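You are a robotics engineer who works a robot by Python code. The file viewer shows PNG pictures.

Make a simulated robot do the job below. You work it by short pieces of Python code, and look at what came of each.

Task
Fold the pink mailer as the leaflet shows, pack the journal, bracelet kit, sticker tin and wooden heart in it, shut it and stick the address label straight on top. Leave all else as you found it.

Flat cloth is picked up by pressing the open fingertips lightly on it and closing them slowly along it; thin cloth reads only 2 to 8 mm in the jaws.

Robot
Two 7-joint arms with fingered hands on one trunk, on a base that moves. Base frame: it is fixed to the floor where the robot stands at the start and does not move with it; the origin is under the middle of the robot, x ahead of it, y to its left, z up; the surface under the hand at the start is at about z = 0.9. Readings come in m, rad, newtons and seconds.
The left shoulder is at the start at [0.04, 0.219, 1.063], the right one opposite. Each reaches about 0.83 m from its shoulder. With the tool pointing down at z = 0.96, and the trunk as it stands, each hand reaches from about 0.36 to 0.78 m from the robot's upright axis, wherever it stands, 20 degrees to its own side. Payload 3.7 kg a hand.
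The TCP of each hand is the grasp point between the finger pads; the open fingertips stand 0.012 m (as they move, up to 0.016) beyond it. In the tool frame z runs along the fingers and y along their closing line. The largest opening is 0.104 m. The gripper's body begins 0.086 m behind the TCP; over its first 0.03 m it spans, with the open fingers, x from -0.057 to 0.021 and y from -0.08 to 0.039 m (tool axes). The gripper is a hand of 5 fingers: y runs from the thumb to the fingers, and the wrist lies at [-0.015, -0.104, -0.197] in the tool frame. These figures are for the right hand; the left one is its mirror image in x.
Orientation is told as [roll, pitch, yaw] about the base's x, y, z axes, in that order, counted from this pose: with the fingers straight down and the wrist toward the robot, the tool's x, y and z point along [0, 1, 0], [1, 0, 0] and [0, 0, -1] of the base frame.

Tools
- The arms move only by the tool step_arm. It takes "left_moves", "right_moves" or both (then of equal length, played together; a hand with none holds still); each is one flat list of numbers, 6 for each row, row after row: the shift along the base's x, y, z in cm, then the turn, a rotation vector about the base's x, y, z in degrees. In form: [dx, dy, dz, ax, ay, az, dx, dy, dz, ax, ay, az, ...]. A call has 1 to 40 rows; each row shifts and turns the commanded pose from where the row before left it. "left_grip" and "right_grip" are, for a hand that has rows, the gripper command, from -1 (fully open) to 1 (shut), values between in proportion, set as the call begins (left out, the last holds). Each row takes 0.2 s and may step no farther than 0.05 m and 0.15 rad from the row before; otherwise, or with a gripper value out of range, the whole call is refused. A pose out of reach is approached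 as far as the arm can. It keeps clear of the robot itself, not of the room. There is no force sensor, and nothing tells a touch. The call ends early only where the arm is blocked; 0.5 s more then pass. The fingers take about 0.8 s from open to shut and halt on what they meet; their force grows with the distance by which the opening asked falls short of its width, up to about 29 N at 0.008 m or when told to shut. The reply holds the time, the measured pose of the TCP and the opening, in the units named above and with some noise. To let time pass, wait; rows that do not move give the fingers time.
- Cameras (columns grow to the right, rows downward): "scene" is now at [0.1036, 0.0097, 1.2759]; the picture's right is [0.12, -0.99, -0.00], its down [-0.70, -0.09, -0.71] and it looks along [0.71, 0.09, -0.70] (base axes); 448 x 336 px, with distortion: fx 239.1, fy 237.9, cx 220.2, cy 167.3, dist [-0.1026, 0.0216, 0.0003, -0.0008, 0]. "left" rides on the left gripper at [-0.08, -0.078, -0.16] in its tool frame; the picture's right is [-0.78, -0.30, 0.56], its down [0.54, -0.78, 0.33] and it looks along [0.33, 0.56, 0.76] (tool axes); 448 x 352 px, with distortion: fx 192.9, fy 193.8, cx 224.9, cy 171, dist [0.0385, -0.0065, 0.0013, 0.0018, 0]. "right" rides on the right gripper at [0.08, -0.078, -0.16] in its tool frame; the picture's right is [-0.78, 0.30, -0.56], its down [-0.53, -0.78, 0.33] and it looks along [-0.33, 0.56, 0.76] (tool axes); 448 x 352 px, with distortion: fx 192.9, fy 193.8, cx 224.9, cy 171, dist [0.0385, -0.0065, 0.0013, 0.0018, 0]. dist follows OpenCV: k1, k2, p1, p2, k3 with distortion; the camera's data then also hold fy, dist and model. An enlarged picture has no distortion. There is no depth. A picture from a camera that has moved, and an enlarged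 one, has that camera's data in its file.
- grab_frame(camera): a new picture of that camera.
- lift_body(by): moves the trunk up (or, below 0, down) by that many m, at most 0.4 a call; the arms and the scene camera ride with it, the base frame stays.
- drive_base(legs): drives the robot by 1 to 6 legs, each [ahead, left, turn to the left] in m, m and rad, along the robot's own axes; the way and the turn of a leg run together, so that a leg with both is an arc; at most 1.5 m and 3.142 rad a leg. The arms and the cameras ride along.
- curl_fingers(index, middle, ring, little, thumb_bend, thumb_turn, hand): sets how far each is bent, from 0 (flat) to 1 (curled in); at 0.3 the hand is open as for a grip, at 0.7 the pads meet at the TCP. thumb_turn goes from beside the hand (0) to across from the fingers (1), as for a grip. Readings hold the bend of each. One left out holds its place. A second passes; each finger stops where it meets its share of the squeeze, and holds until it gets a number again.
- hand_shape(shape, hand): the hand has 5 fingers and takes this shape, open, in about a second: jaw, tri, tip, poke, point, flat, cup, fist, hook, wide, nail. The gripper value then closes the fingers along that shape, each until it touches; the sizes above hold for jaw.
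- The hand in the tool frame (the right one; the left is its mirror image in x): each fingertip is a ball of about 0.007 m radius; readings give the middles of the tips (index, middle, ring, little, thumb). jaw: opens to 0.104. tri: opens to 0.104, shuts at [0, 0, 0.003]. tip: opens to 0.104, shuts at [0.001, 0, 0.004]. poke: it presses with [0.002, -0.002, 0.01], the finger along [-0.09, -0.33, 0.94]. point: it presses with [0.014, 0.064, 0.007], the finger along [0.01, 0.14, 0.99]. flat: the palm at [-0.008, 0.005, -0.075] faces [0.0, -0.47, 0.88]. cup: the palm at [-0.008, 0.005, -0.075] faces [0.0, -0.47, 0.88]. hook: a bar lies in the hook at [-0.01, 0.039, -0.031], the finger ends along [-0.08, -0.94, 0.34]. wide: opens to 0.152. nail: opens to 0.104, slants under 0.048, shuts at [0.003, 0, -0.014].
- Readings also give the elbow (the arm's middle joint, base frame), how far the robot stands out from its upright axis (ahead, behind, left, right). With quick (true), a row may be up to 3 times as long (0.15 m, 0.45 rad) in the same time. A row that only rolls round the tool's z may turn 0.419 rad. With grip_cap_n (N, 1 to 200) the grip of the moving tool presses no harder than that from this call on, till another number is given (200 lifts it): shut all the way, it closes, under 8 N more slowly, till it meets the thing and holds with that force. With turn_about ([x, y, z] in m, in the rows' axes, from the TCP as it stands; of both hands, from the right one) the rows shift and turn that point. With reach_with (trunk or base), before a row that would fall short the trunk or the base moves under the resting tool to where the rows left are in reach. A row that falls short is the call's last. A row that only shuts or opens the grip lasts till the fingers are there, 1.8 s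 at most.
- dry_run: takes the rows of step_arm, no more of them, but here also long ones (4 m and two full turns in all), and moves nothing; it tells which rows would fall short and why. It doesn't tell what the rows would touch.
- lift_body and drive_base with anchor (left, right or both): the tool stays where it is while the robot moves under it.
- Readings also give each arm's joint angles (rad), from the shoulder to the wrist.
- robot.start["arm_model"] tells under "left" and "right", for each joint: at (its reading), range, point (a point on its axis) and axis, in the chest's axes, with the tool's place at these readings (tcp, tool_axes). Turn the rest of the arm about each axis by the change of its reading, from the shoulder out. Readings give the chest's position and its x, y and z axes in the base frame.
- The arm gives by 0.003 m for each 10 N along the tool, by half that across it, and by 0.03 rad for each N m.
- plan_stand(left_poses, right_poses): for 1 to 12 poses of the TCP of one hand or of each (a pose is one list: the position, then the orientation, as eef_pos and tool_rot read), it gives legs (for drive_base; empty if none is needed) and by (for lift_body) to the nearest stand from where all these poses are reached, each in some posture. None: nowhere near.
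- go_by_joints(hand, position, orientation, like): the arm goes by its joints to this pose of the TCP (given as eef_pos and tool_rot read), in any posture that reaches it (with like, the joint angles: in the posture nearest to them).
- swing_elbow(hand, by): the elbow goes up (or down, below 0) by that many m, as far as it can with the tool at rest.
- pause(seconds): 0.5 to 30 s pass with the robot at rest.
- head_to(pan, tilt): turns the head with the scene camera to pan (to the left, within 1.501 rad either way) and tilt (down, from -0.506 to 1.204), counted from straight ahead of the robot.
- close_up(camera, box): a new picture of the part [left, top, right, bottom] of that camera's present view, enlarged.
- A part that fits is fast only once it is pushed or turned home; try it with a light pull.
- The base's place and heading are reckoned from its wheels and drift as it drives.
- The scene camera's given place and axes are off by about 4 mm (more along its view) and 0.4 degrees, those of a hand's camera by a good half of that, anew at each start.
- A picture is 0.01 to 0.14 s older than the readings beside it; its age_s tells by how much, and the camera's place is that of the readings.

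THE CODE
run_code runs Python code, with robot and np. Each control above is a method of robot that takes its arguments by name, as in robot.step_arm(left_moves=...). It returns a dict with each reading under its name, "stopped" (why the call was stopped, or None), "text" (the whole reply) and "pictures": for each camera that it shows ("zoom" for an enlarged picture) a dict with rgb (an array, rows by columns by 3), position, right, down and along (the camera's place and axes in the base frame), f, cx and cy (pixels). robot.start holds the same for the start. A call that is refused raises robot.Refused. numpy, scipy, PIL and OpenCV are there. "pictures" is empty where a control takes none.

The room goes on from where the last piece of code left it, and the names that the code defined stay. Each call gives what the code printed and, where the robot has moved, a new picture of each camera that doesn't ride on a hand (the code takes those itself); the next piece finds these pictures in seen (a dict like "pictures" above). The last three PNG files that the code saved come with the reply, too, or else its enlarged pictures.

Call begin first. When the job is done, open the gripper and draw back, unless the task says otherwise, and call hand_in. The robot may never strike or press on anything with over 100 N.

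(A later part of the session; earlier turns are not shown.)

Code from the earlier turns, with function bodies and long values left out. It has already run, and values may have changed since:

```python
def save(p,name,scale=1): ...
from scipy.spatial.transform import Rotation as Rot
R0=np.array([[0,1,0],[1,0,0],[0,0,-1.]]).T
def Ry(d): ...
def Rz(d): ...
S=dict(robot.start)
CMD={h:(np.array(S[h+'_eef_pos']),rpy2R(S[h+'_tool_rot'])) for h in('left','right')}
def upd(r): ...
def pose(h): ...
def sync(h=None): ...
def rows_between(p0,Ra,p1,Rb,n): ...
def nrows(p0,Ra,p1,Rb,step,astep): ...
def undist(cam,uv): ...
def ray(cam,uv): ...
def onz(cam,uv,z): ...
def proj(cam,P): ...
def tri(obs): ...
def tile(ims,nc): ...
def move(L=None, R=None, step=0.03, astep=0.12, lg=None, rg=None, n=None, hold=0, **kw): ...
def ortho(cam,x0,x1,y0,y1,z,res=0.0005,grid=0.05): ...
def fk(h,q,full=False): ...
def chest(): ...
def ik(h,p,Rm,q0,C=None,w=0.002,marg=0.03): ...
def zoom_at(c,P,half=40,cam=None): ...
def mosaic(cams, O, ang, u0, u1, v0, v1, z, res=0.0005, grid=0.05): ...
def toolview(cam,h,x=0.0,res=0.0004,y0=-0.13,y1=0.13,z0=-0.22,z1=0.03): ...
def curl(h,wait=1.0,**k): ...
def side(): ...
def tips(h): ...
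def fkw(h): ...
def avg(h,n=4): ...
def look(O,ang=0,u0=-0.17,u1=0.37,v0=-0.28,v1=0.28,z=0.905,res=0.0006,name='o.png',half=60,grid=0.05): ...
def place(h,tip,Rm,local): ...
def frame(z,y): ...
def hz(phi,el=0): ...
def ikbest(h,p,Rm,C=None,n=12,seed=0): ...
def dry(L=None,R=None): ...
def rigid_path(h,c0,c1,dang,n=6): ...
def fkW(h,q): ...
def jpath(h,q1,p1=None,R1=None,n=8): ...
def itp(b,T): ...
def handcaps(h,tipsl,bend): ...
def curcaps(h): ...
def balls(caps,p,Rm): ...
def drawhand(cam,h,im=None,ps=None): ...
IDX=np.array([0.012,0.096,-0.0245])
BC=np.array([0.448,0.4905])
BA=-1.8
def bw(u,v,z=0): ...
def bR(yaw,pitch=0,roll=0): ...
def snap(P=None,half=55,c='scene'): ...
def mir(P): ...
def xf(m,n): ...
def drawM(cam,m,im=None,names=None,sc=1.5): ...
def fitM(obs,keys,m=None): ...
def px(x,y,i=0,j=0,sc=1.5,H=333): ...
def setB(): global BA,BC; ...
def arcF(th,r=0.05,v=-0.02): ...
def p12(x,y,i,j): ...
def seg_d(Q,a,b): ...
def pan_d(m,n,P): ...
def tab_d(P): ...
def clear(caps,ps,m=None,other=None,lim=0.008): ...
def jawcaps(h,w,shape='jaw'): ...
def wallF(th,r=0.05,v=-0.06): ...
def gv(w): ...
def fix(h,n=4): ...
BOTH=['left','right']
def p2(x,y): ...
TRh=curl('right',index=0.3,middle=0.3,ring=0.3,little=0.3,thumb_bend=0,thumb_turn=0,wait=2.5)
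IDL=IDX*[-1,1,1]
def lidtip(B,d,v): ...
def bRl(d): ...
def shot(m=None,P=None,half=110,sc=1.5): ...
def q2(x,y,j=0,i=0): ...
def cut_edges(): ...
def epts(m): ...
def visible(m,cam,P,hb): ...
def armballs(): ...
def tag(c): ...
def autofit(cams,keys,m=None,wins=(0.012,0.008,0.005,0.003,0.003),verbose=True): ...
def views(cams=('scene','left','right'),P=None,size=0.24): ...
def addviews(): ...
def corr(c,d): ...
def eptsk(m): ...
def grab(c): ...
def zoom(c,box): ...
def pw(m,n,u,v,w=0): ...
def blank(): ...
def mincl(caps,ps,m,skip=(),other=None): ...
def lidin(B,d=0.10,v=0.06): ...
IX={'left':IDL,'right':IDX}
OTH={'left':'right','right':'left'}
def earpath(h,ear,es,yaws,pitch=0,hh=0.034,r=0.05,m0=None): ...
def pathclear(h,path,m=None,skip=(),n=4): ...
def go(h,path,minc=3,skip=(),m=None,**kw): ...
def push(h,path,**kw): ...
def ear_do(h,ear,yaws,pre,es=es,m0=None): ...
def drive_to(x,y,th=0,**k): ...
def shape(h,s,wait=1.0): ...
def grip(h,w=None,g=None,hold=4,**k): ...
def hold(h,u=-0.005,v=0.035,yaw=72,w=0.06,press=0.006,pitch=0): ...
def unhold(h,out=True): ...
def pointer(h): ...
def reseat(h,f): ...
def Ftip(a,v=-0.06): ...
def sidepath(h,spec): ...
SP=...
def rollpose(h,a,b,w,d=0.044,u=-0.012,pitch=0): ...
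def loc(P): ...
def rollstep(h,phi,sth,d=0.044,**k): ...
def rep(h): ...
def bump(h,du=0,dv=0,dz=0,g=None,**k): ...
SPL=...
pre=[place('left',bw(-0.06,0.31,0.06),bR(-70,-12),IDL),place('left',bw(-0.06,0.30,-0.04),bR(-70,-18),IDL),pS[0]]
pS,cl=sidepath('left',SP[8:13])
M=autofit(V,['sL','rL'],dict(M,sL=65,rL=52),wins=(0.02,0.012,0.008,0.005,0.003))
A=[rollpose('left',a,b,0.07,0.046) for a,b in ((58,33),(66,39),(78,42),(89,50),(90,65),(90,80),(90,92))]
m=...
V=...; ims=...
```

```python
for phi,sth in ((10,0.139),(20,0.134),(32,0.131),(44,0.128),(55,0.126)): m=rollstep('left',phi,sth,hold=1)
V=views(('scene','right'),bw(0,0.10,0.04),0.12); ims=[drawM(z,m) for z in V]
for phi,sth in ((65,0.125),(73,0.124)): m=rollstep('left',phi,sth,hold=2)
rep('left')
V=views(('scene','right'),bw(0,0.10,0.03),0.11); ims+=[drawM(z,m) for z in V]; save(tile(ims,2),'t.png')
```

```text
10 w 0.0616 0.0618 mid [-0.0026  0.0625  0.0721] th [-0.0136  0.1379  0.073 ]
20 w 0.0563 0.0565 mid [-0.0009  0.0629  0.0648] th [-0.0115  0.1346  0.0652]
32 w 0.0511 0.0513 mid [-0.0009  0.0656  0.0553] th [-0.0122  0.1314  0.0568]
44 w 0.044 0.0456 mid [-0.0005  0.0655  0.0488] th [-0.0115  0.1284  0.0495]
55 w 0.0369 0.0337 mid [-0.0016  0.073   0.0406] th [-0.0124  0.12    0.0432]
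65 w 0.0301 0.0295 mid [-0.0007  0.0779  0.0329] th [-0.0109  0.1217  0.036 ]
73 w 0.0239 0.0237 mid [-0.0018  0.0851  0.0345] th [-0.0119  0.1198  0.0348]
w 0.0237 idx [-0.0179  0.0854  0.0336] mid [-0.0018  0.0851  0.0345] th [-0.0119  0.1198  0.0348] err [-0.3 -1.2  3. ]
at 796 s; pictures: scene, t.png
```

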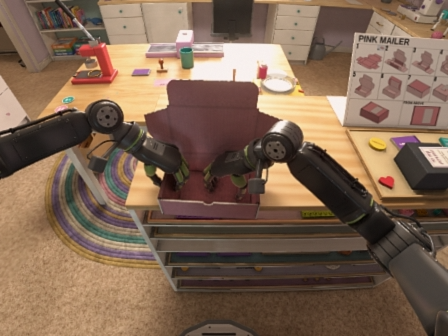

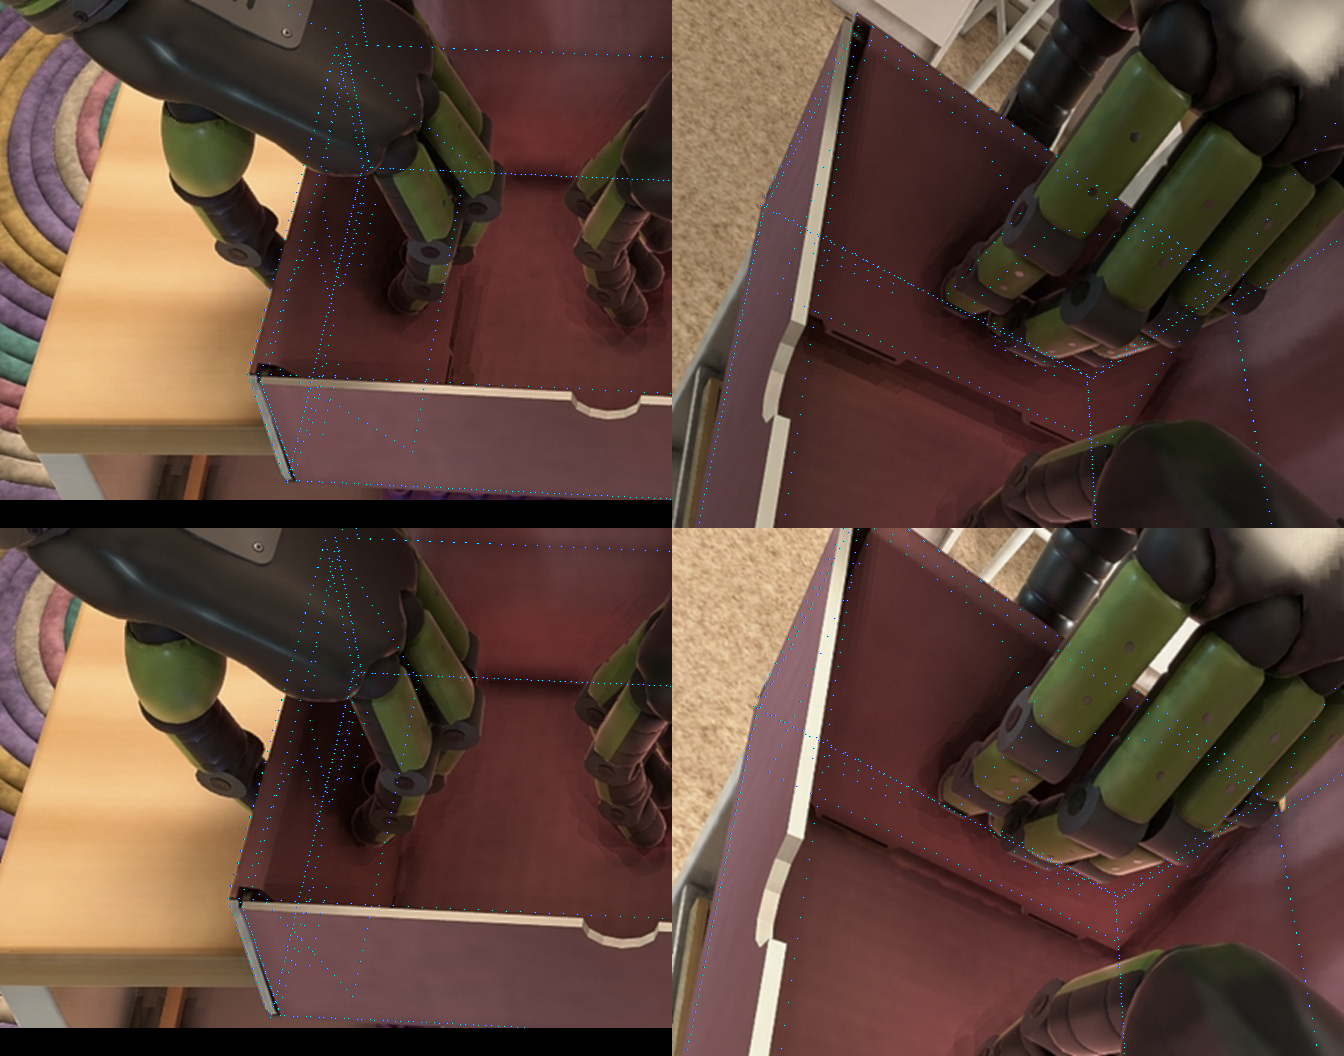

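```python
ims=[]
bump('left',dz=0.003,dv=0.001,g=1,hold=4)
for i in range(4):
    if S['left_grip_width']<0.0115: break
    bump('left',dz=0.002,dv=0.0015,hold=4)
V=views(('right',),bw(0,0.10,0.015),0.08); ims+=[z['rgb'] for z in V]
if S['left_grip_width']<0.0115:
    bump('left',dz=-0.004,hold=3,step=0.002); bump('left',dz=-0.004,hold=3,step=0.002)
    V=views(('right',),bw(0,0.10,0.015),0.08); ims+=[z['rgb'] for z in V]
save(tile(ims,2),'t.png',1.5)
```

```text
w 0.016 idx [-0.0182  0.09    0.0323] mid [-0.0018  0.0905  0.0334] th [-0.0122  0.1196  0.0357] err [ 0.2  0.  -0. ]
w 0.0154 idx [-0.0164  0.0913  0.0349] mid [-0.0004  0.0903  0.0347] th [-0.0121  0.1197  0.0374] err [-0.1 -1.2 -0.1]
w 0.0109 idx [-0.0187  0.1004  0.0383] mid [-0.0018  0.1001  0.04  ] th [-0.0137  0.1169  0.0408] err [-1.1  1.6  0.6]
w 0.0072 idx [-0.019   0.0992  0.0357] mid [-0.0012  0.0976  0.036 ] th [-0.0139  0.1171  0.0385] err [-0.7  0.   2.2]
w 0.0072 idx [-0.02    0.0986  0.0331] mid [-0.0025  0.099   0.0338] th [-0.0135  0.1169  0.0355] err [-1.7 -0.5  3.6]
at 803 s; pictures: scene, t.png
```

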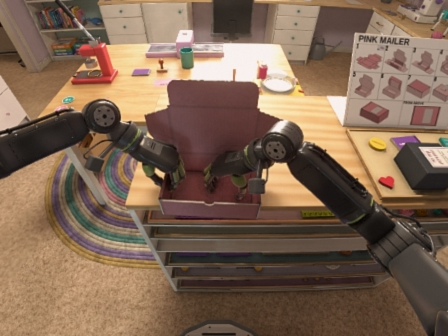

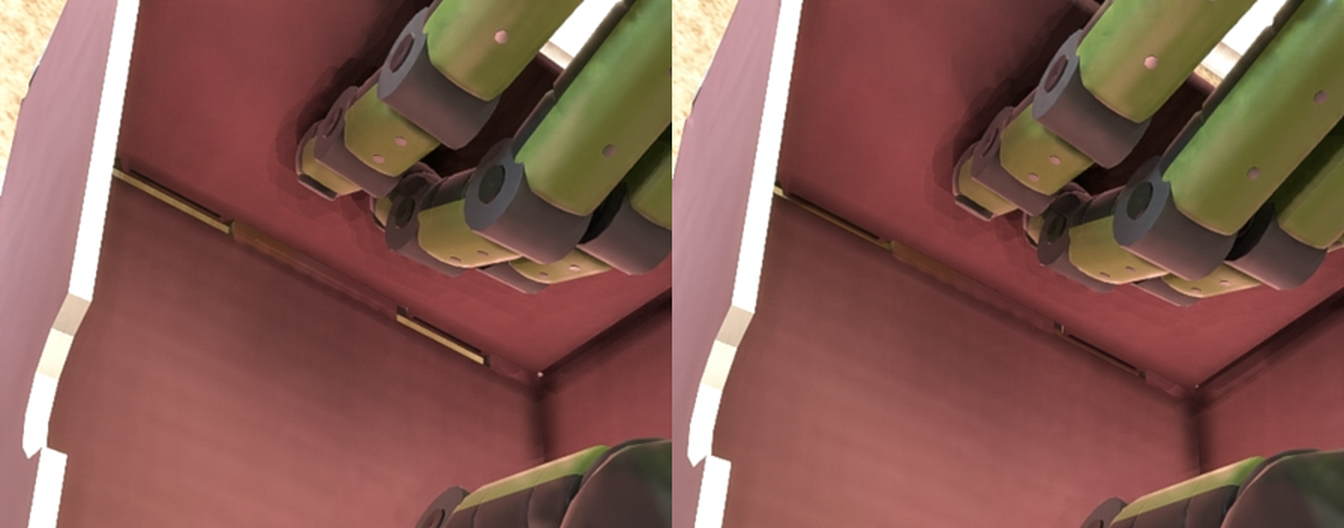

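```python
bump('left',dz=0.003,hold=1); bump('left',g=gv(0.022),hold=5); bump('left',g=gv(0.045),hold=5)
z0=views(('right',),bw(0,0.10,0.015),0.08)[0]
push('left',[(CMD['left'][0]+[0,0,0.08],None)],step=0.015)
M.update(sL=90,rL=90,iL=90,eFL=90,eBL=90,y=M['y']-0.005); setB()
go('left',[(bw(-0.04,0.24,0.17),bR(-60))]); unhold('right'); fix(BOTH,3)
V=views(size=0.2); M=autofit(V,['x','y','yaw','B','F','lid','sR','sL'],wins=(0.015,0.01,0.008,0.005,0.003,0.003)); setB(); save(tile([z['rgb'] for z in V+[z0]],2),'t.png',1.5)
```

```text
w 0.0072 idx [-0.0194  0.0992  0.0331] mid [-0.0027  0.0989  0.034 ] th [-0.0147  0.1167  0.0348] err [-1.9 -0.6  0.8]
w 0.0206 idx [-0.0198  0.091   0.0348] mid [-0.0022  0.091   0.0342] th [-0.0125  0.1278  0.0349] err [-0.9 -0.4  2.2]
w 0.0442 idx [-0.0185  0.0793  0.034 ] mid [-0.0017  0.0781  0.0341] th [-0.0132  0.1388  0.0357] err [-0.9 -0.4  2.1]
fix left [ 0.2 -1.5  2.6]
fix right [ 1.5 -2.8  1.6]
{'x': 0.3949, 'y': 0.4166, 'yaw': -3.0, 'B': 88.2, 'F': 89.4, 'lid': -2.5, 'sR': 92.0, 'sL': 92.1} n 685 med 0.46
at 817 s; pictures: scene, t.png
```

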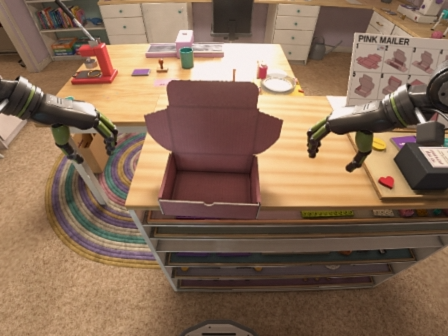

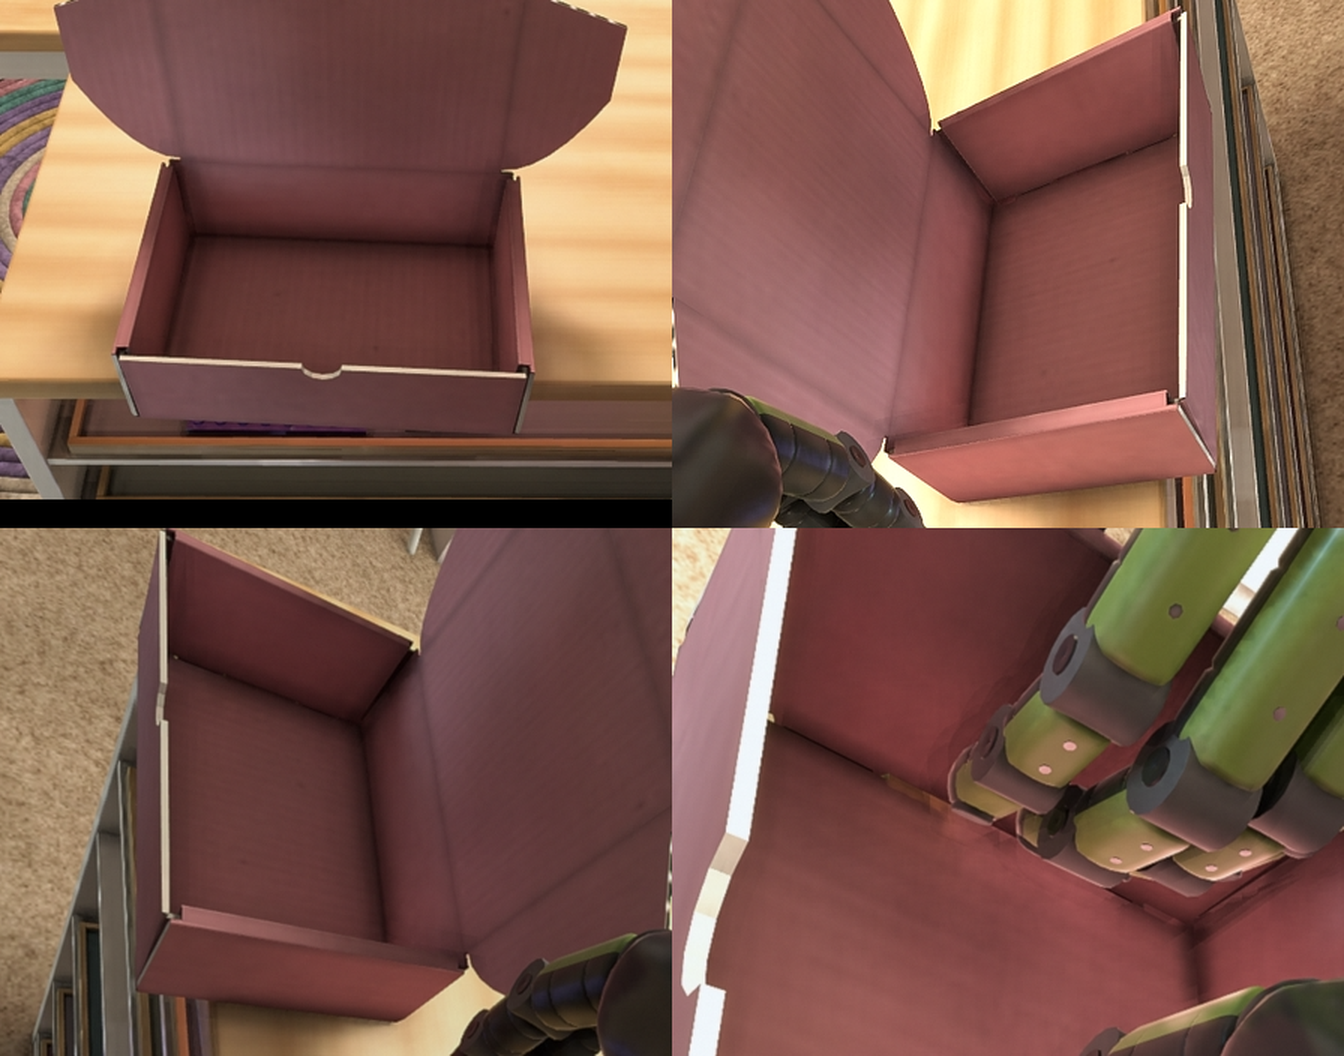

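```python
def sidegrip(dz=0.045,u=-0.02):
    L=(bw(u,0.109,dz),bR(-90)); R=(bw(u,-0.109,dz),bR(90))
    grip('left',0.04); grip('right',0.04)
    up=np.array([0,0,0.06])
    go('left',[(L[0]+up,L[1])]); go('right',[(R[0]+up,R[1])]); fix(BOTH,3)
    move(L=L,R=R,step=0.01); move(L=(None,None),R=(None,None),lg=1,rg=1,hold=4,grip_cap_n=10); rep('left'); rep('right')
def slide(c1,yaw1):
    pl=rigid_path('left',BC,c1,yaw1-BA); pr=rigid_path('right',BC,c1,yaw1-BA)
    if not dry(L=pl,R=pr): return False
    move(L=pl,R=pr,step=0.008,astep=0.04); M.update(x=c1[0],y=c1[1],yaw=yaw1); setB(); return True
def sideoff():
    move(L=(None,None),R=(None,None),lg=gv(0.04),rg=gv(0.04),hold=5,grip_cap_n=200)
    move(L=(CMD['left'][0]+[0,0,0.06],None),R=(CMD['right'][0]+[0,0,0.06],None),step=0.015)
    move(L=(bw(-0.06,0.24,0.17),bR(-60)),R=(bw(-0.06,-0.24,0.17),bR(60)))
try:
    sidegrip(); slide([0.455,0.405],0); sideoff()
    V=views(size=0.24); M=autofit(V,['x','y','yaw','B','F','lid','tuck'],wins=(0.015,0.01,0.008,0.005,0.003,0.003)); setB(); save(tile([drawM(z,M,sc=1) for z in V],3),'t.png')
except RuntimeError as e: print(e); blank()
```

```text
fix left [-1.5 -0.3 -1.1]
fix right [-0.8 -0.7 -0. ]
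w 0.0044 idx [-0.0267  0.1019  0.0427] mid [-0.0085  0.102   0.042 ] th [-0.0195  0.1222  0.0434] err [0.9 1.  1.1]
w 0.0045 idx [-0.0254 -0.0993  0.0397] mid [-0.0093 -0.0978  0.04  ] th [-0.0189 -0.1193  0.04  ] err [ 0.8  1.7 -1.3]
every row is in reach
{'x': 0.4538, 'y': 0.4053, 'yaw': -0.0, 'B': 88.3, 'F': 89.5, 'lid': -2.8, 'tuck': -1.1} n 713 med 0.45
at 840 s; pictures: scene, t.png
```

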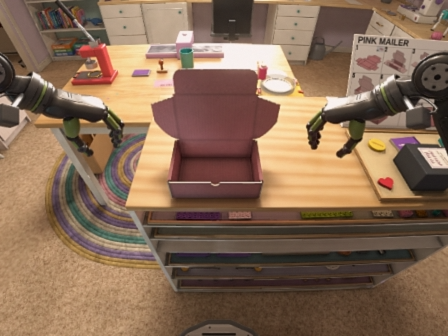

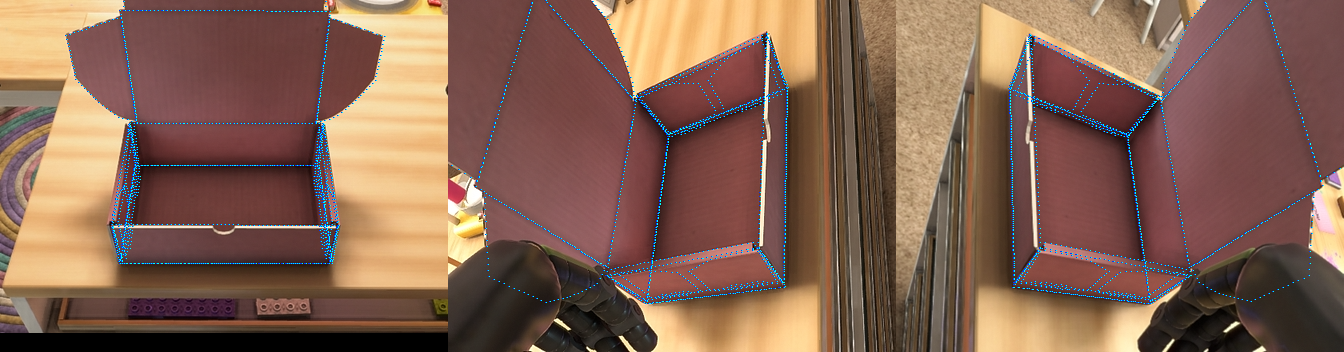

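```python
def tuckpose(b,v=-0.06,t=0.048,k=0.85):
    m=dict(M,tuck=b); g=b+M['B']+M['lid']-90
    return (pw(m,'tuck',0.282+t,v,-0.001),bR(8,0) if False else Rz(BA)@Ry(-k*g)@R0),m
Lh=(bw(-0.03,0.04,0.006),bR(-72))
print(mincl(jawcaps('left',0.06),Lh,dict(M,tuck=100),('base','tab')))
TP=[]
for b in (0,10,20,35,50,65,80,90,100):
    ps,m=tuckpose(b); TP.append(ps); print(b,ps[0],mincl(jawcaps('right',0.0),ps,m,('tuck:t','tuck:f'),(jawcaps('left',0.06),Lh)))
pre=[(TP[0][0]+[-0.12,-0.1,0.05],bR(20)),(TP[0][0]+[0,0,0.045],TP[0][1])]
dry(R=pre+TP); blank()
```

```text
(7, 'F:th')
0 [0.5431 0.3459 1.1569] (30, None)
10 [0.5349 0.3459 1.157 ] (30, None)
20 [0.5267 0.3459 1.1557] (30, None)
35 [0.5152 0.3459 1.1511] (30, None)
50 [0.5052 0.3459 1.1437] (30, None)
65 [0.4976 0.3459 1.1339] (30, None)
80 [0.4927 0.3459 1.1225] (30, None)
90 [0.4911 0.3459 1.1144] (27, 'HAND:cam-cam')
100 [0.491  0.3459 1.1061] (30, None)
every row is in reach
at 840 s; pictures: scene, b.png
```

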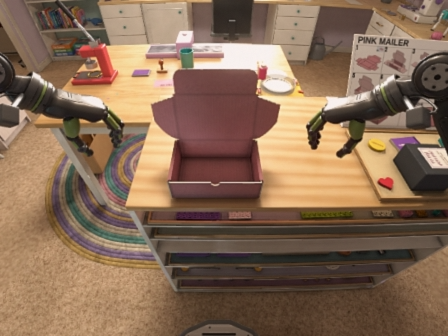

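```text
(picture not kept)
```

```python
try:
    hold('left',u=-0.022,v=0.045,yaw=80,w=0.055)
    grip('right',0.04); go('right',pre); fix(['right'],3); go('right',[TP[0]],step=0.01)
    upd(robot.head_to(pan=0,tilt=0.7))
    V=views(('scene','right'),bw(0.08,-0.05,0.23),0.12); ims=[drawM(z,M) for z in V]
    grip('right',g=1,grip_cap_n=200); rep('right')
    push('right',TP[1:5],step=0.005,astep=0.06); rep('right')
    V=views(('scene','right'),bw(0.06,-0.03,0.20),0.16); m=autofit(V,['lid','tuck'],dict(M,tuck=50)); ims+=[drawM(z,m) for z in V]; save(tile(ims,2),'t.png')
except RuntimeError as e: print(e); blank()
```

```text
err left [ 0.7 -0.9  6.3] 0.2
  err right [-2.6  4.1 -0.7] 0.3
fix right [-2.4  4.2 -0.9]
w 0.0 idx [ 0.0943 -0.055   0.25  ] mid [ 0.0959 -0.0719  0.2507] th [ 0.0822 -0.0617  0.2521] err [ 1.5 -2.2 -1. ]
  err right [-0.4 -1.8  8.3] 0.8
w 0.0 idx [ 0.0574 -0.0561  0.2498] mid [ 0.0579 -0.0721  0.2507] th [ 0.0472 -0.0614  0.2458] err [-0.4 -1.8  8.3]
{'lid': 4.4, 'tuck': 18.8} n 131 med 0.44
at 862 s; pictures: scene, t.png
```

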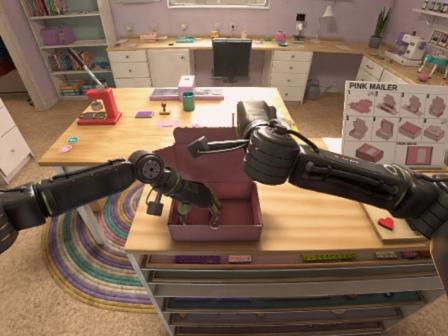

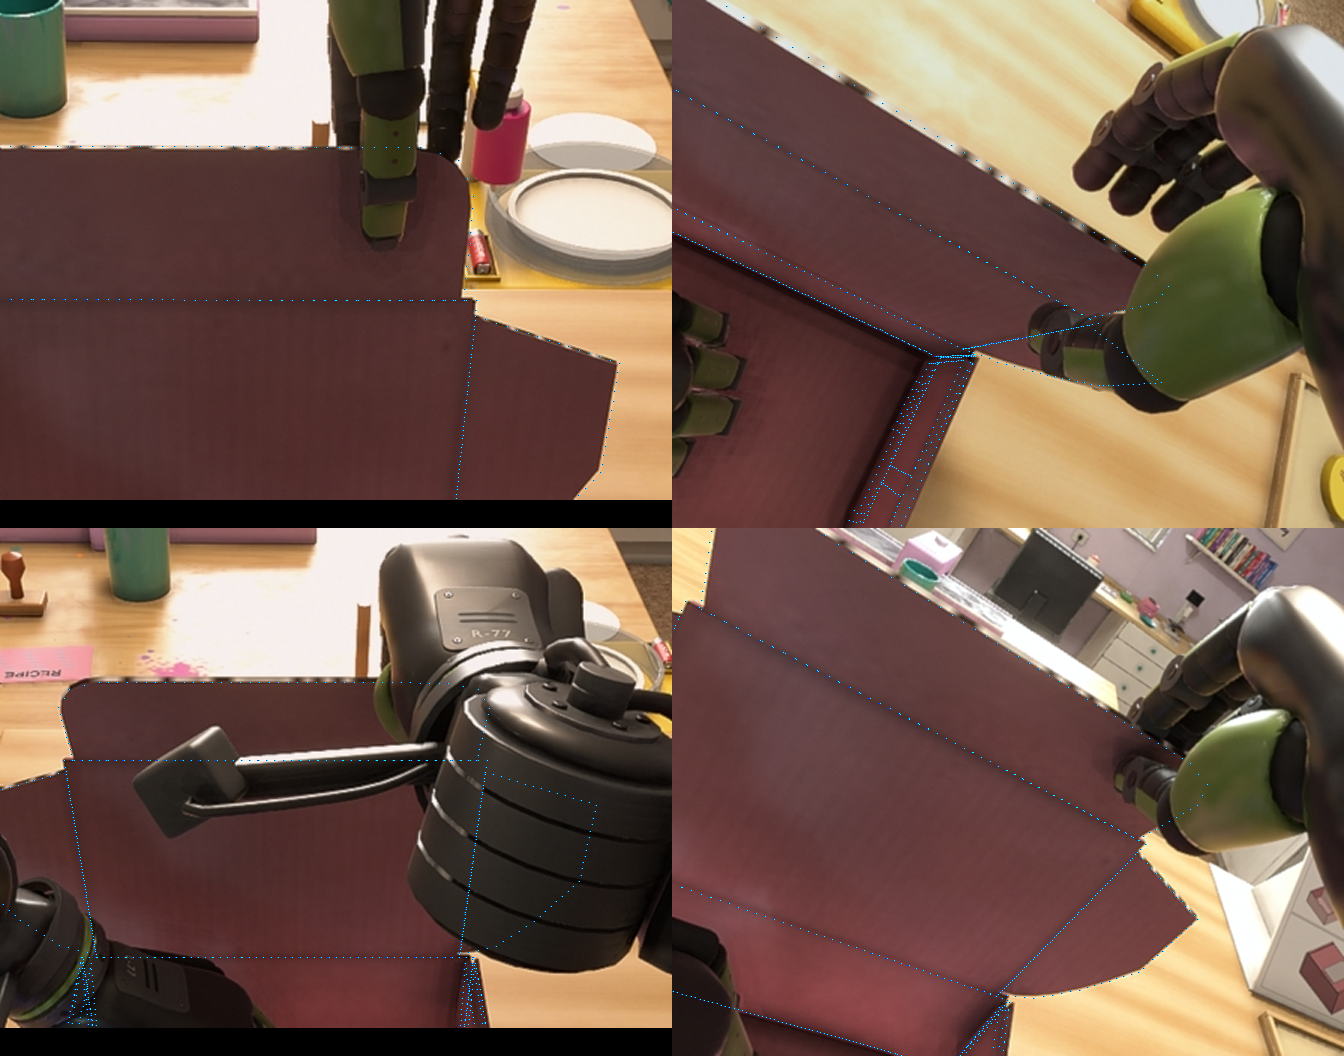

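```python
push('right',TP[5:6],step=0.004,astep=0.06); rep('right')
V=views(('scene','right'),bw(0.06,-0.03,0.20),0.16); m=autofit(V,['lid','tuck'],dict(M,tuck=55,lid=0),wins=(0.025,0.015,0.008,0.005,0.003)); ims=[drawM(z,m) for z in V]
push('right',TP[6:8],step=0.004,astep=0.06); rep('right')
V=views(('scene','right'),bw(0.06,-0.03,0.20),0.16); m=autofit(V,['lid','tuck'],dict(M,tuck=85,lid=0),wins=(0.025,0.015,0.008,0.005,0.003)); ims+=[drawM(z,m) for z in V]; save(tile(ims,2),'t.png')
```

```text
err right [ 0.1 -0.9  8. ] 0.8
w 0.0 idx [ 0.0514 -0.0538  0.2417] mid [ 0.0509 -0.0706  0.2429] th [ 0.0413 -0.0607  0.2344] err [ 0.1 -0.9  8. ]
{'lid': 0.9, 'tuck': 43.4} n 116 med 0.47
  err right [ 1.3 -1.7  5.1] 0.9
w 0.0 idx [ 0.0456 -0.0549  0.2221] mid [ 0.0446 -0.0722  0.2229] th [ 0.0383 -0.0605  0.2115] err [ 1.3 -1.7  5.1]
{'lid': -2.9, 'tuck': 81.1} n 112 med 0.2
at 866 s; pictures: scene, t.png
```

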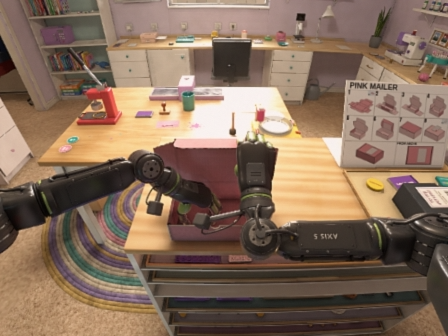

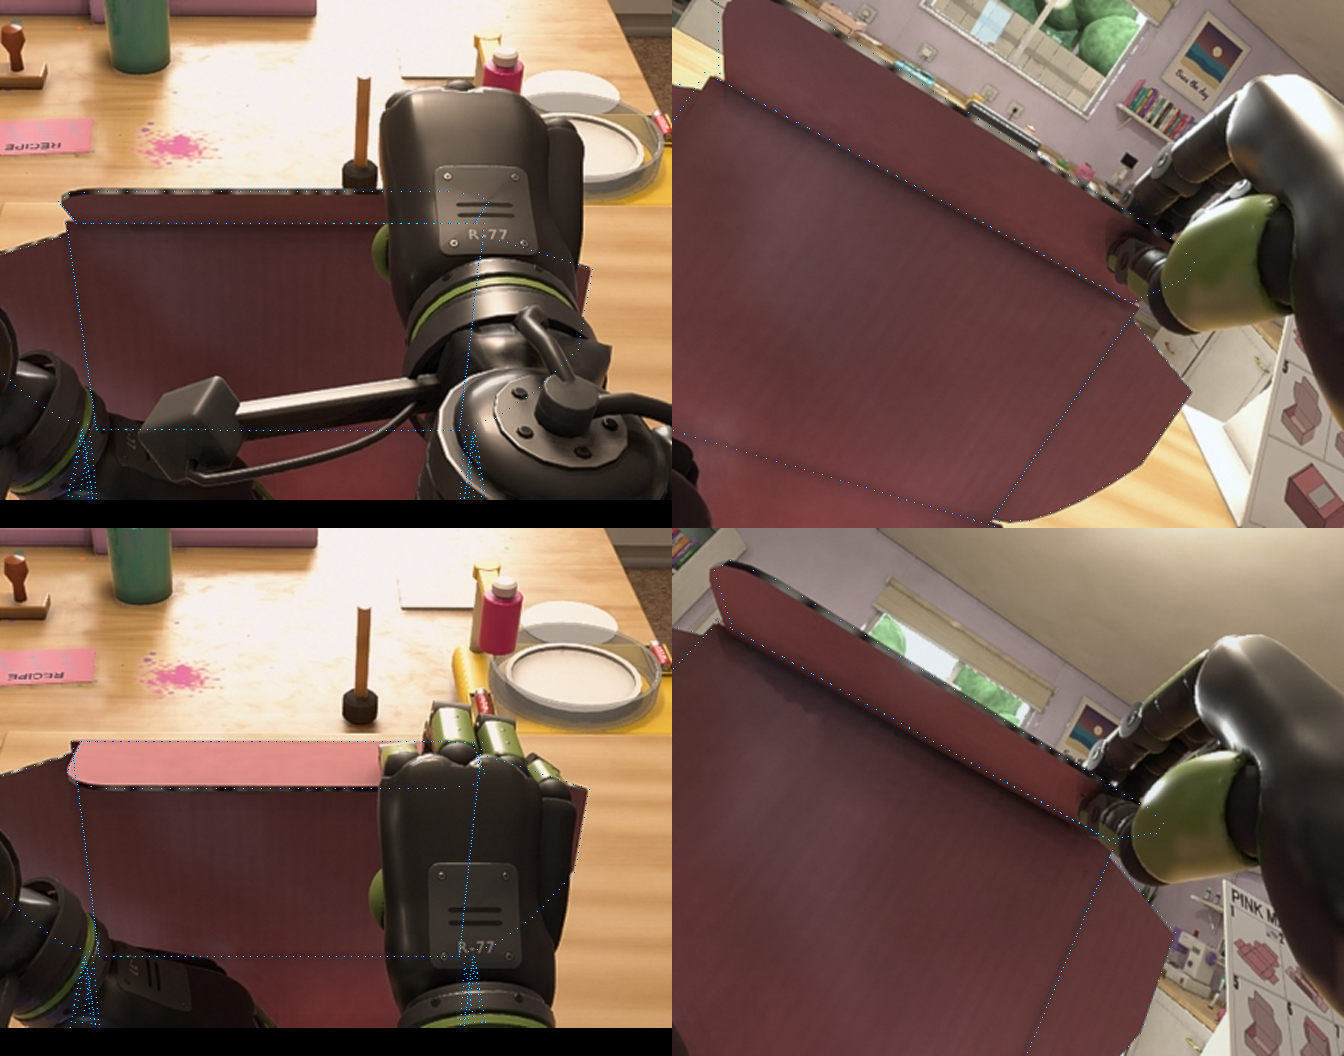

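```python
push('right',[TP[8],(tuckpose(106)[0][0],TP[8][1])],step=0.004,astep=0.06); rep('right')
V=views(('scene','right'),bw(0.06,-0.03,0.20),0.16); m=autofit(V,['lid','tuck'],dict(M,tuck=98,lid=-3),wins=(0.015,0.008,0.005,0.003))
push('right',[TP[8],TP[7],TP[6],tuckpose(72)[0]],step=0.005,astep=0.06); grip('right',0.04,hold=5)
p,Rm=CMD['right']; push('right',[(p-0.05*Rm[:,2],None)],step=0.01)
M['tuck']=72; go('right',[(bw(-0.06,-0.22,0.20),bR(55))])
upd(robot.head_to(pan=0,tilt=0.8))
V=views(('scene','right'),bw(0.06,-0.03,0.17),0.2); M=autofit(V,['x','y','yaw','B','lid','tuck'],wins=(0.015,0.008,0.005,0.003)); setB(); save(tile([drawM(z,M) for z in V],2),'t.png')
```

```text
err right [ 0.8 -2.2  4.7] 0.9
w 0.0 idx [ 0.0447 -0.0557  0.2084] mid [ 0.0435 -0.0717  0.2096] th [ 0.0395 -0.0612  0.1972] err [ 0.8 -2.2  4.7]
{'lid': -3.3, 'tuck': 99.1} n 126 med 0.18
  err right [ 2.9 -3.5  0. ] 0.3
  err right [ 4.3 -5.4 -0.2] 0.3
{'x': 0.4548, 'y': 0.4064, 'yaw': -0.2, 'B': 88.5, 'lid': -3.0, 'tuck': 62.5} n 356 med 0.3
at 878 s; pictures: scene, t.png
```

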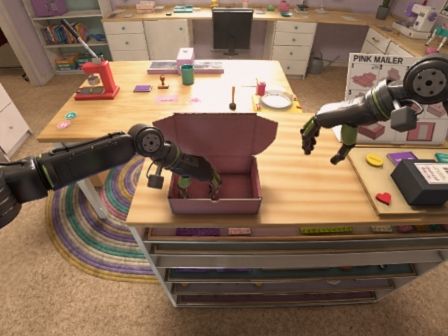

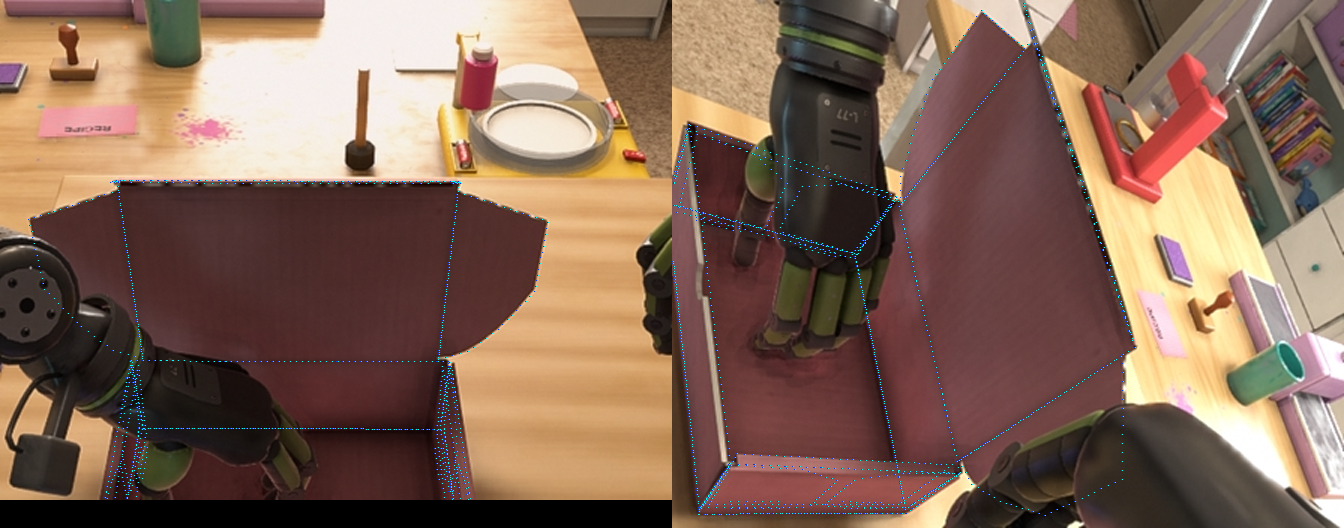

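```python
res=[]
mm=dict(M,B=91,lid=17)
for yaw in (50,60,70,80):
  for w in (0.08,0.104):
    for u in (-0.02,-0.01,0):
      for v in (-0.02,0.0,0.02):
        for pt in (0,):
          res.append((mincl(jawcaps('left',w),(bw(u,v,0.012),bR(-yaw,pt)),mm,('base','tab')),yaw,w,u,v))
res.sort(key=lambda r:-r[0][0]); print(res[:8]); blank()
```

```text
[((0, 'tuck:wrist'), 50, 0.08, -0.02, 0.02), ((0, 'tuck:wrist'), 50, 0.104, -0.02, 0.02), ((-3, 'tuck:wrist'), 50, 0.08, -0.02, -0.02), ((-3, 'tuck:wrist'), 50, 0.08, -0.02, 0.0), ((-3, 'tuck:wrist'), 50, 0.104, -0.02, -0.02), ((-3, 'tuck:wrist'), 50, 0.104, -0.02, 0.0), ((-8, 'tuck:wrist'), 50, 0.08, -0.01, 0.02), ((-8, 'tuck:wrist'), 50, 0.104, -0.01, 0.02)]
at 878 s; pictures: b.png
```

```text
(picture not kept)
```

```python
def flathand(h):
    shape(h,'jaw',0.5); return curl(h,index=0.3,middle=0.3,ring=0.3,little=0.3,thumb_bend=0,thumb_turn=0,wait=2.5)
def flatpose(h,u,v,z,yaw=25,pt=-8):
    sg=1 if h=='left' else -1; return place(h,bw(u,sg*v,z),bR(-sg*yaw,pt),TRh[1]*[-sg,1,1])
def dustpath(h,spec):
    sg=1 if h=='left' else -1; n='dL' if sg>0 else 'dR'; out=[];cl=[]
    for al,lam,yw in spec:
        m=dict(M); m['lid']=M['lid']+lam; m[n]=al
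        ps=place(h,pw(m,n,0.141+0.068,sg*(0.104+0.047),-0.0095),bR(-sg*yw,-10),IX[h]); out.append(ps); m[n]=max(al,M[n])
        cl.append(mincl(curcaps(h),ps,m,(n+':t0',n+':f0'),(curcaps(OTH[h]),CMD[OTH[h]])))
    return out,cl
DS=[(-15,0,92),(0,0,92),(10,7,92),(20,13,92),(32,17,90),(45,17,88),(60,14,85),(72,10,82),(83,6,80),(93,3,78)]
try:
    p,Rm=CMD['left']; push('left',[(p+[0,0,0.02],None)],step=0.01); go('left',[(p+[-0.005,0,0.075],None),(bw(-0.06,0.2,0.13),bR(-60))],skip=('base','tab'))
    flathand('left'); pointer('right'); drive_to(-0.03,0.40,0)
    V=views(P=bw(0.03,0,0.12)); M=autofit(V,['x','y','yaw','B','lid','tuck']); setB()
    print(mincl(curcaps('left'),flatpose('left',0.015,0.0,0.008),dict(M,B=91,lid=19),('base','tab')))
    pD,cl=dustpath('right',DS); print(cl); dry(R=[place('right',bw(0.0,-0.25,0.15),bR(80,-10),IDX),place('right',bw(0.10,-0.21,0.14),bR(92,-10),IDX)]+pD)
    dry(L=[flatpose('left',-0.01,0.06,0.11,40),flatpose('left',0.015,0.0,0.09),flatpose('left',0.015,0.0,0.002)])
except RuntimeError as e: print(e)
blank()
```

```text
[[0.0115, 0.0966, -0.025], [-0.0089, -0.0127, -0.0511], [-0.0249, -0.0192, -0.0528], [-0.0399, -0.0174, -0.0599], [0.0275, 0.0359, -0.037]]
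fix left [40.2  3.  -0.3]
fix right [43.7 -1.1 -1.1]
[-0.0299, 0.4012, -0.005]
{'x': 0.454, 'y': 0.4062, 'yaw': -0.1, 'B': 88.2, 'lid': -2.5, 'tuck': 62.1} n 792 med 0.46
(11, 'F:th')
[(30, None), (30, None), (30, None), (30, None), (30, None), (30, None), (30, None), (30, None), (30, None), (30, None)]
right hand would fall short: row 2 (row 2: the arm is stretched; short by 0.004 m and 0.0 rad; another posture of the arm reaches the last pose; with reach_with the robot looks for a place from which the rows are in reach)
every row is in reach
at 895 s; pictures: scene, b.png
```

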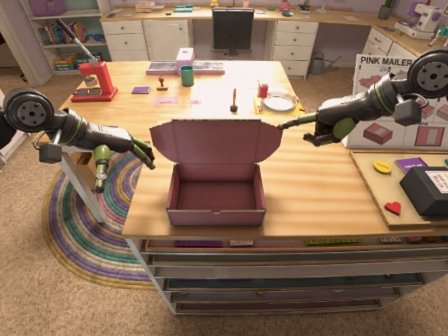

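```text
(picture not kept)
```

```python
DS=[(-15,0,87),(0,0,87),(10,7,88),(20,13,88),(32,17,88),(45,17,86),(60,14,84),(72,10,82),(83,6,80),(93,3,78)]
def flathold(h):
    go(h,[flatpose(h,-0.01,0.06,0.11,40),flatpose(h,0.015,0.0,0.09),flatpose(h,0.015,0.0,0.02)],skip=('base','tab')); push(h,flatpose(h,0.015,0.0,0.001),step=0.004)
def flatoff(h):
    push(h,flatpose(h,0.015,0.0,0.02),step=0.01); go(h,[flatpose(h,0.005,0.0,0.09),flatpose(h,-0.03,0.06,0.115,40),flatpose(h,-0.05,0.2,0.15,55)],skip=('base','tab'))
try:
    flathold('left'); pD,cl=dustpath('right',DS); print(cl)
    go('right',[place('right',bw(0.0,-0.23,0.15),bR(80,-10),IDX),place('right',bw(0.096,-0.19,0.14),bR(86,-10),IDX),pD[0]])
    push('right',pD[1:6],step=0.006)
    V=views(('scene','right'),bw(0.04,-0.08,0.13),0.15); m=autofit(V,['x','y','yaw','lid','dR'],dict(M,dR=45,lid=12),wins=(0.025,0.015,0.008,0.005,0.003)); save(tile([drawM(z,m) for z in V],2),'t.png'); rep('right')
except RuntimeError as e: print(e); blank()
```

```text
err left [-0.4 -2.7  5.9] 1.1
[(30, None), (30, None), (30, None), (30, None), (30, None), (30, None), (30, None), (30, None), (30, None), (30, None)]
{'x': 0.4434, 'y': 0.4074, 'yaw': -2.3, 'lid': 12.4, 'dR': 21.8} n 299 med 0.53
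w 0.051 idx [ 0.038  -0.1426  0.133 ] mid [ 0.045  -0.2527  0.1429] th [ 0.0158 -0.2049  0.1303] err [-1.6 -1.7  0.5]
at 906 s; pictures: scene, t.png
```

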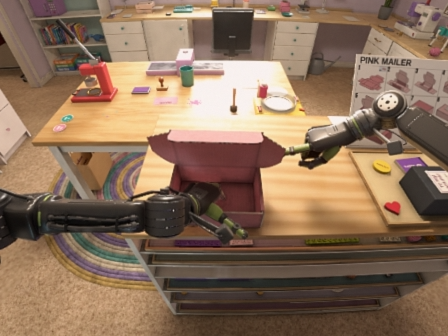

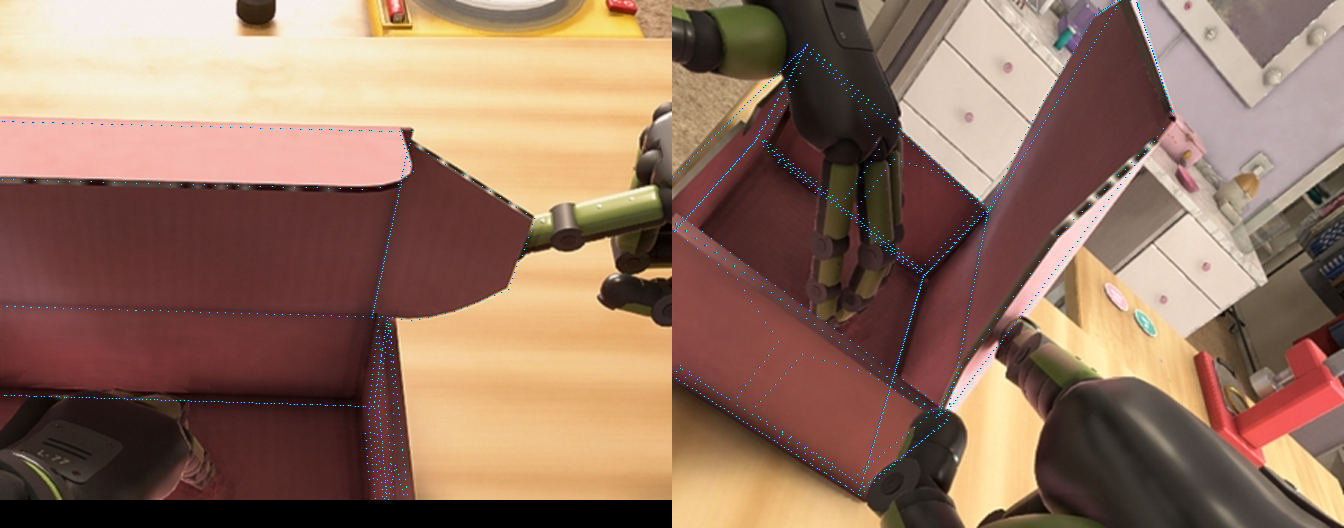

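```python
push('right',[pD[3],pD[1],pD[0]],step=0.01)
V=views(('scene','right'),bw(0.04,-0.03,0.10),0.2); M=autofit(V,['x','y','yaw','B','lid','dR'],dict(m,dR=8,lid=3),wins=(0.02,0.012,0.008,0.005,0.003)); setB()
bump('left',dz=-0.009,step=0.003); print(S['left_bend'],np.degrees(Rot.from_matrix(pose('left')[1]@CMD['left'][1].T).magnitude()))
M['lid']=-2.5
DS=[(-5,5,87),(5,7,87),(15,12,88),(25,16,88),(35,18,88),(47,18,86),(60,15,84),(72,10,82),(83,6,80),(93,3,78)]
pD,cl=dustpath('right',DS); print(cl)
push('right',pD[:6],step=0.006)
V=views(('scene','right'),bw(0.04,-0.08,0.13),0.15); m=autofit(V,['x','y','yaw','lid','dR'],dict(M,dR=40,lid=14),wins=(0.025,0.015,0.008,0.005,0.003)); save(tile([drawM(z,m) for z in V],2),'t.png'); rep('right')
```

```text
{'x': 0.4518, 'y': 0.4066, 'yaw': -2.5, 'B': 93.8, 'lid': -1.2, 'dR': 7.0} n 420 med 0.53
  err left [ 0.8 -3.5 12. ] 2.8
w 0.158 idx [ 0.0102 -0.0193  0.0087] mid [ 0.0201 -0.003   0.0066] th [-0.1404 -0.064   0.0798] err [ 0.8 -3.5 12. ]
[0.29, 0.29, 0.3, 0.3, 0.0, 0.01] 2.7943757745060642
[(30, None), (30, None), (30, None), (30, None), (30, None), (30, None), (30, None), (30, None), (30, None), (30, None)]
{'x': 0.4483, 'y': 0.396, 'yaw': -3.9, 'lid': 3.9, 'dR': 71.6} n 164 med 0.76
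w 0.0472 idx [ 0.0175 -0.1409  0.1229] mid [ 0.031  -0.2485  0.1379] th [ 0.0015 -0.2009  0.125 ] err [-1.2  1.2  1. ]
at 915 s; pictures: scene, t.png
```

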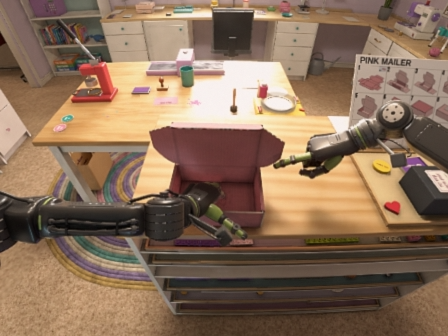

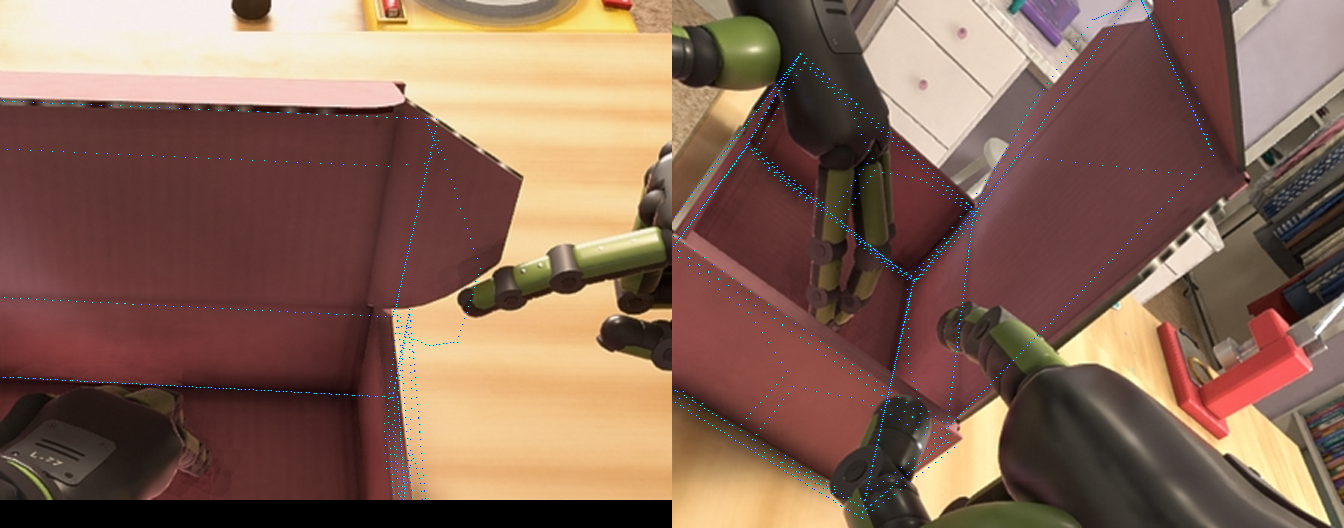

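```python
push('right',[(CMD['right'][0]+[-0.02,-0.07,0.02],None)],step=0.015)
V=views(('scene','right'),bw(0.04,-0.03,0.10),0.2); M=autofit(V,['x','y','yaw','B','lid','dR'],dict(M,dR=8,lid=-1,B=92),wins=(0.02,0.012,0.008,0.005,0.003)); setB()
def dustpath(h,spec,a=0.078,pitch=-22):
    sg=1 if h=='left' else -1; n='dL' if sg>0 else 'dR'; out=[];cl=[]; cp=curcaps(h)
    for al,lean,yw,t in spec:
        m=dict(M); m['lid']=90+lean-M['B']; m[n]=al; off=-0.0095
        for it in range(4):
            ps=place(h,pw(m,n,0.141+a,sg*(0.104+t),off),bR(-sg*yw,pitch),IX[h])
            P,Rr_,N=balls(cp,*ps); k=(N=='t0')|(N=='f0'); 
            Rm,tt=xf(m,n); Q=(P[k]-tt)@Rm; ins=sg*Q[:,1]<0.163
            d=(-Q[ins,2]-0.002-Rr_[k][ins]).min(); off+=d
        out.append(ps); m[n]=max(al,M[n]); cl.append(mincl(cp,ps,m,(n+':t0',n+':f0'),(curcaps(OTH[h]),CMD[OTH[h]])))
    return out,cl
DS=[(-14,0,80,0.03),(5,2,72,0.03),(15,8,62,0.03),(27,13,50,0.03),(40,15,38,0.03),(52,14,30,0.032),(64,11,26,0.036),(75,8,26,0.04),(85,5,26,0.042),(94,3,26,0.042)]
pD,cl=dustpath('right',DS); print(cl); pre=[place('right',bw(0.03,-0.22,0.15),bR(80,-20),IDX),place('right',bw(0.10,-0.20,0.148),bR(80,-22),IDX),pD[0]]
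print(pathclear('right',pre)); dry(R=pre+pD); save(tile([drawM(z,M,sc=1) for z in V],2),'t.png')
```

```text
{'x': 0.4486, 'y': 0.4068, 'yaw': -2.4, 'B': 92.8, 'lid': -1.9, 'dR': 26.8} n 441 med 0.71
[(27, 'lid:t0'), (24, 'dR:t4'), (20, 'dR:t4'), (24, 'lid:t0'), (24, 'lid:t0'), (26, 'lid:t0'), (30, 'lid:t0'), (30, None), (30, None), (30, None)]
(26, 'dR:t0', 2)
every row is in reach
at 917 s; pictures: scene, t.png
```

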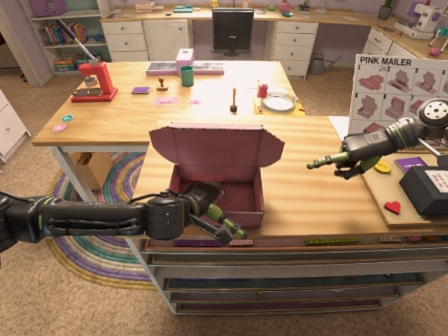

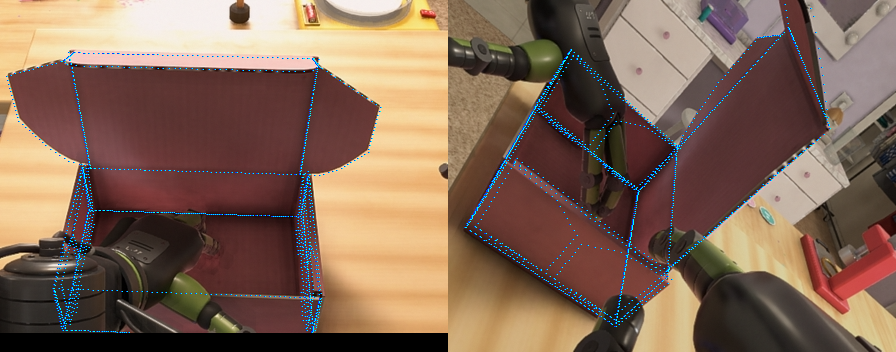

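```python
try:
    go('right',pre[:1]+[place('right',bw(0.092,-0.19,0.148),bR(76,-22),IDX),pD[1]])
    push('right',pD[2:6],step=0.006,astep=0.08)
    V=views(('scene','right'),bw(0.04,-0.08,0.13),0.15); m=autofit(V,['x','y','yaw','lid','dR'],dict(M,dR=52,lid=10),wins=(0.025,0.015,0.008,0.005,0.003)); ims=[drawM(z,m) for z in V]
    push('right',pD[6:9],step=0.006,astep=0.08)
    V=views(('scene','right'),bw(0.04,-0.08,0.13),0.15); m=autofit(V,['x','y','yaw','lid','dR'],dict(m,dR=82,lid=3),wins=(0.025,0.015,0.008,0.005,0.003)); ims+=[drawM(z,m) for z in V]
    save(tile(ims,2),'t.png')
except RuntimeError as e: print(e); blank()
```

```text
{'x': 0.452, 'y': 0.4063, 'yaw': -2.5, 'lid': 7.4, 'dR': 58.2} n 228 med 0.31
{'x': 0.4494, 'y': 0.4073, 'yaw': -2.4, 'lid': -0.6, 'dR': 79.9} n 181 med 0.31
at 925 s; pictures: scene, t.png
```

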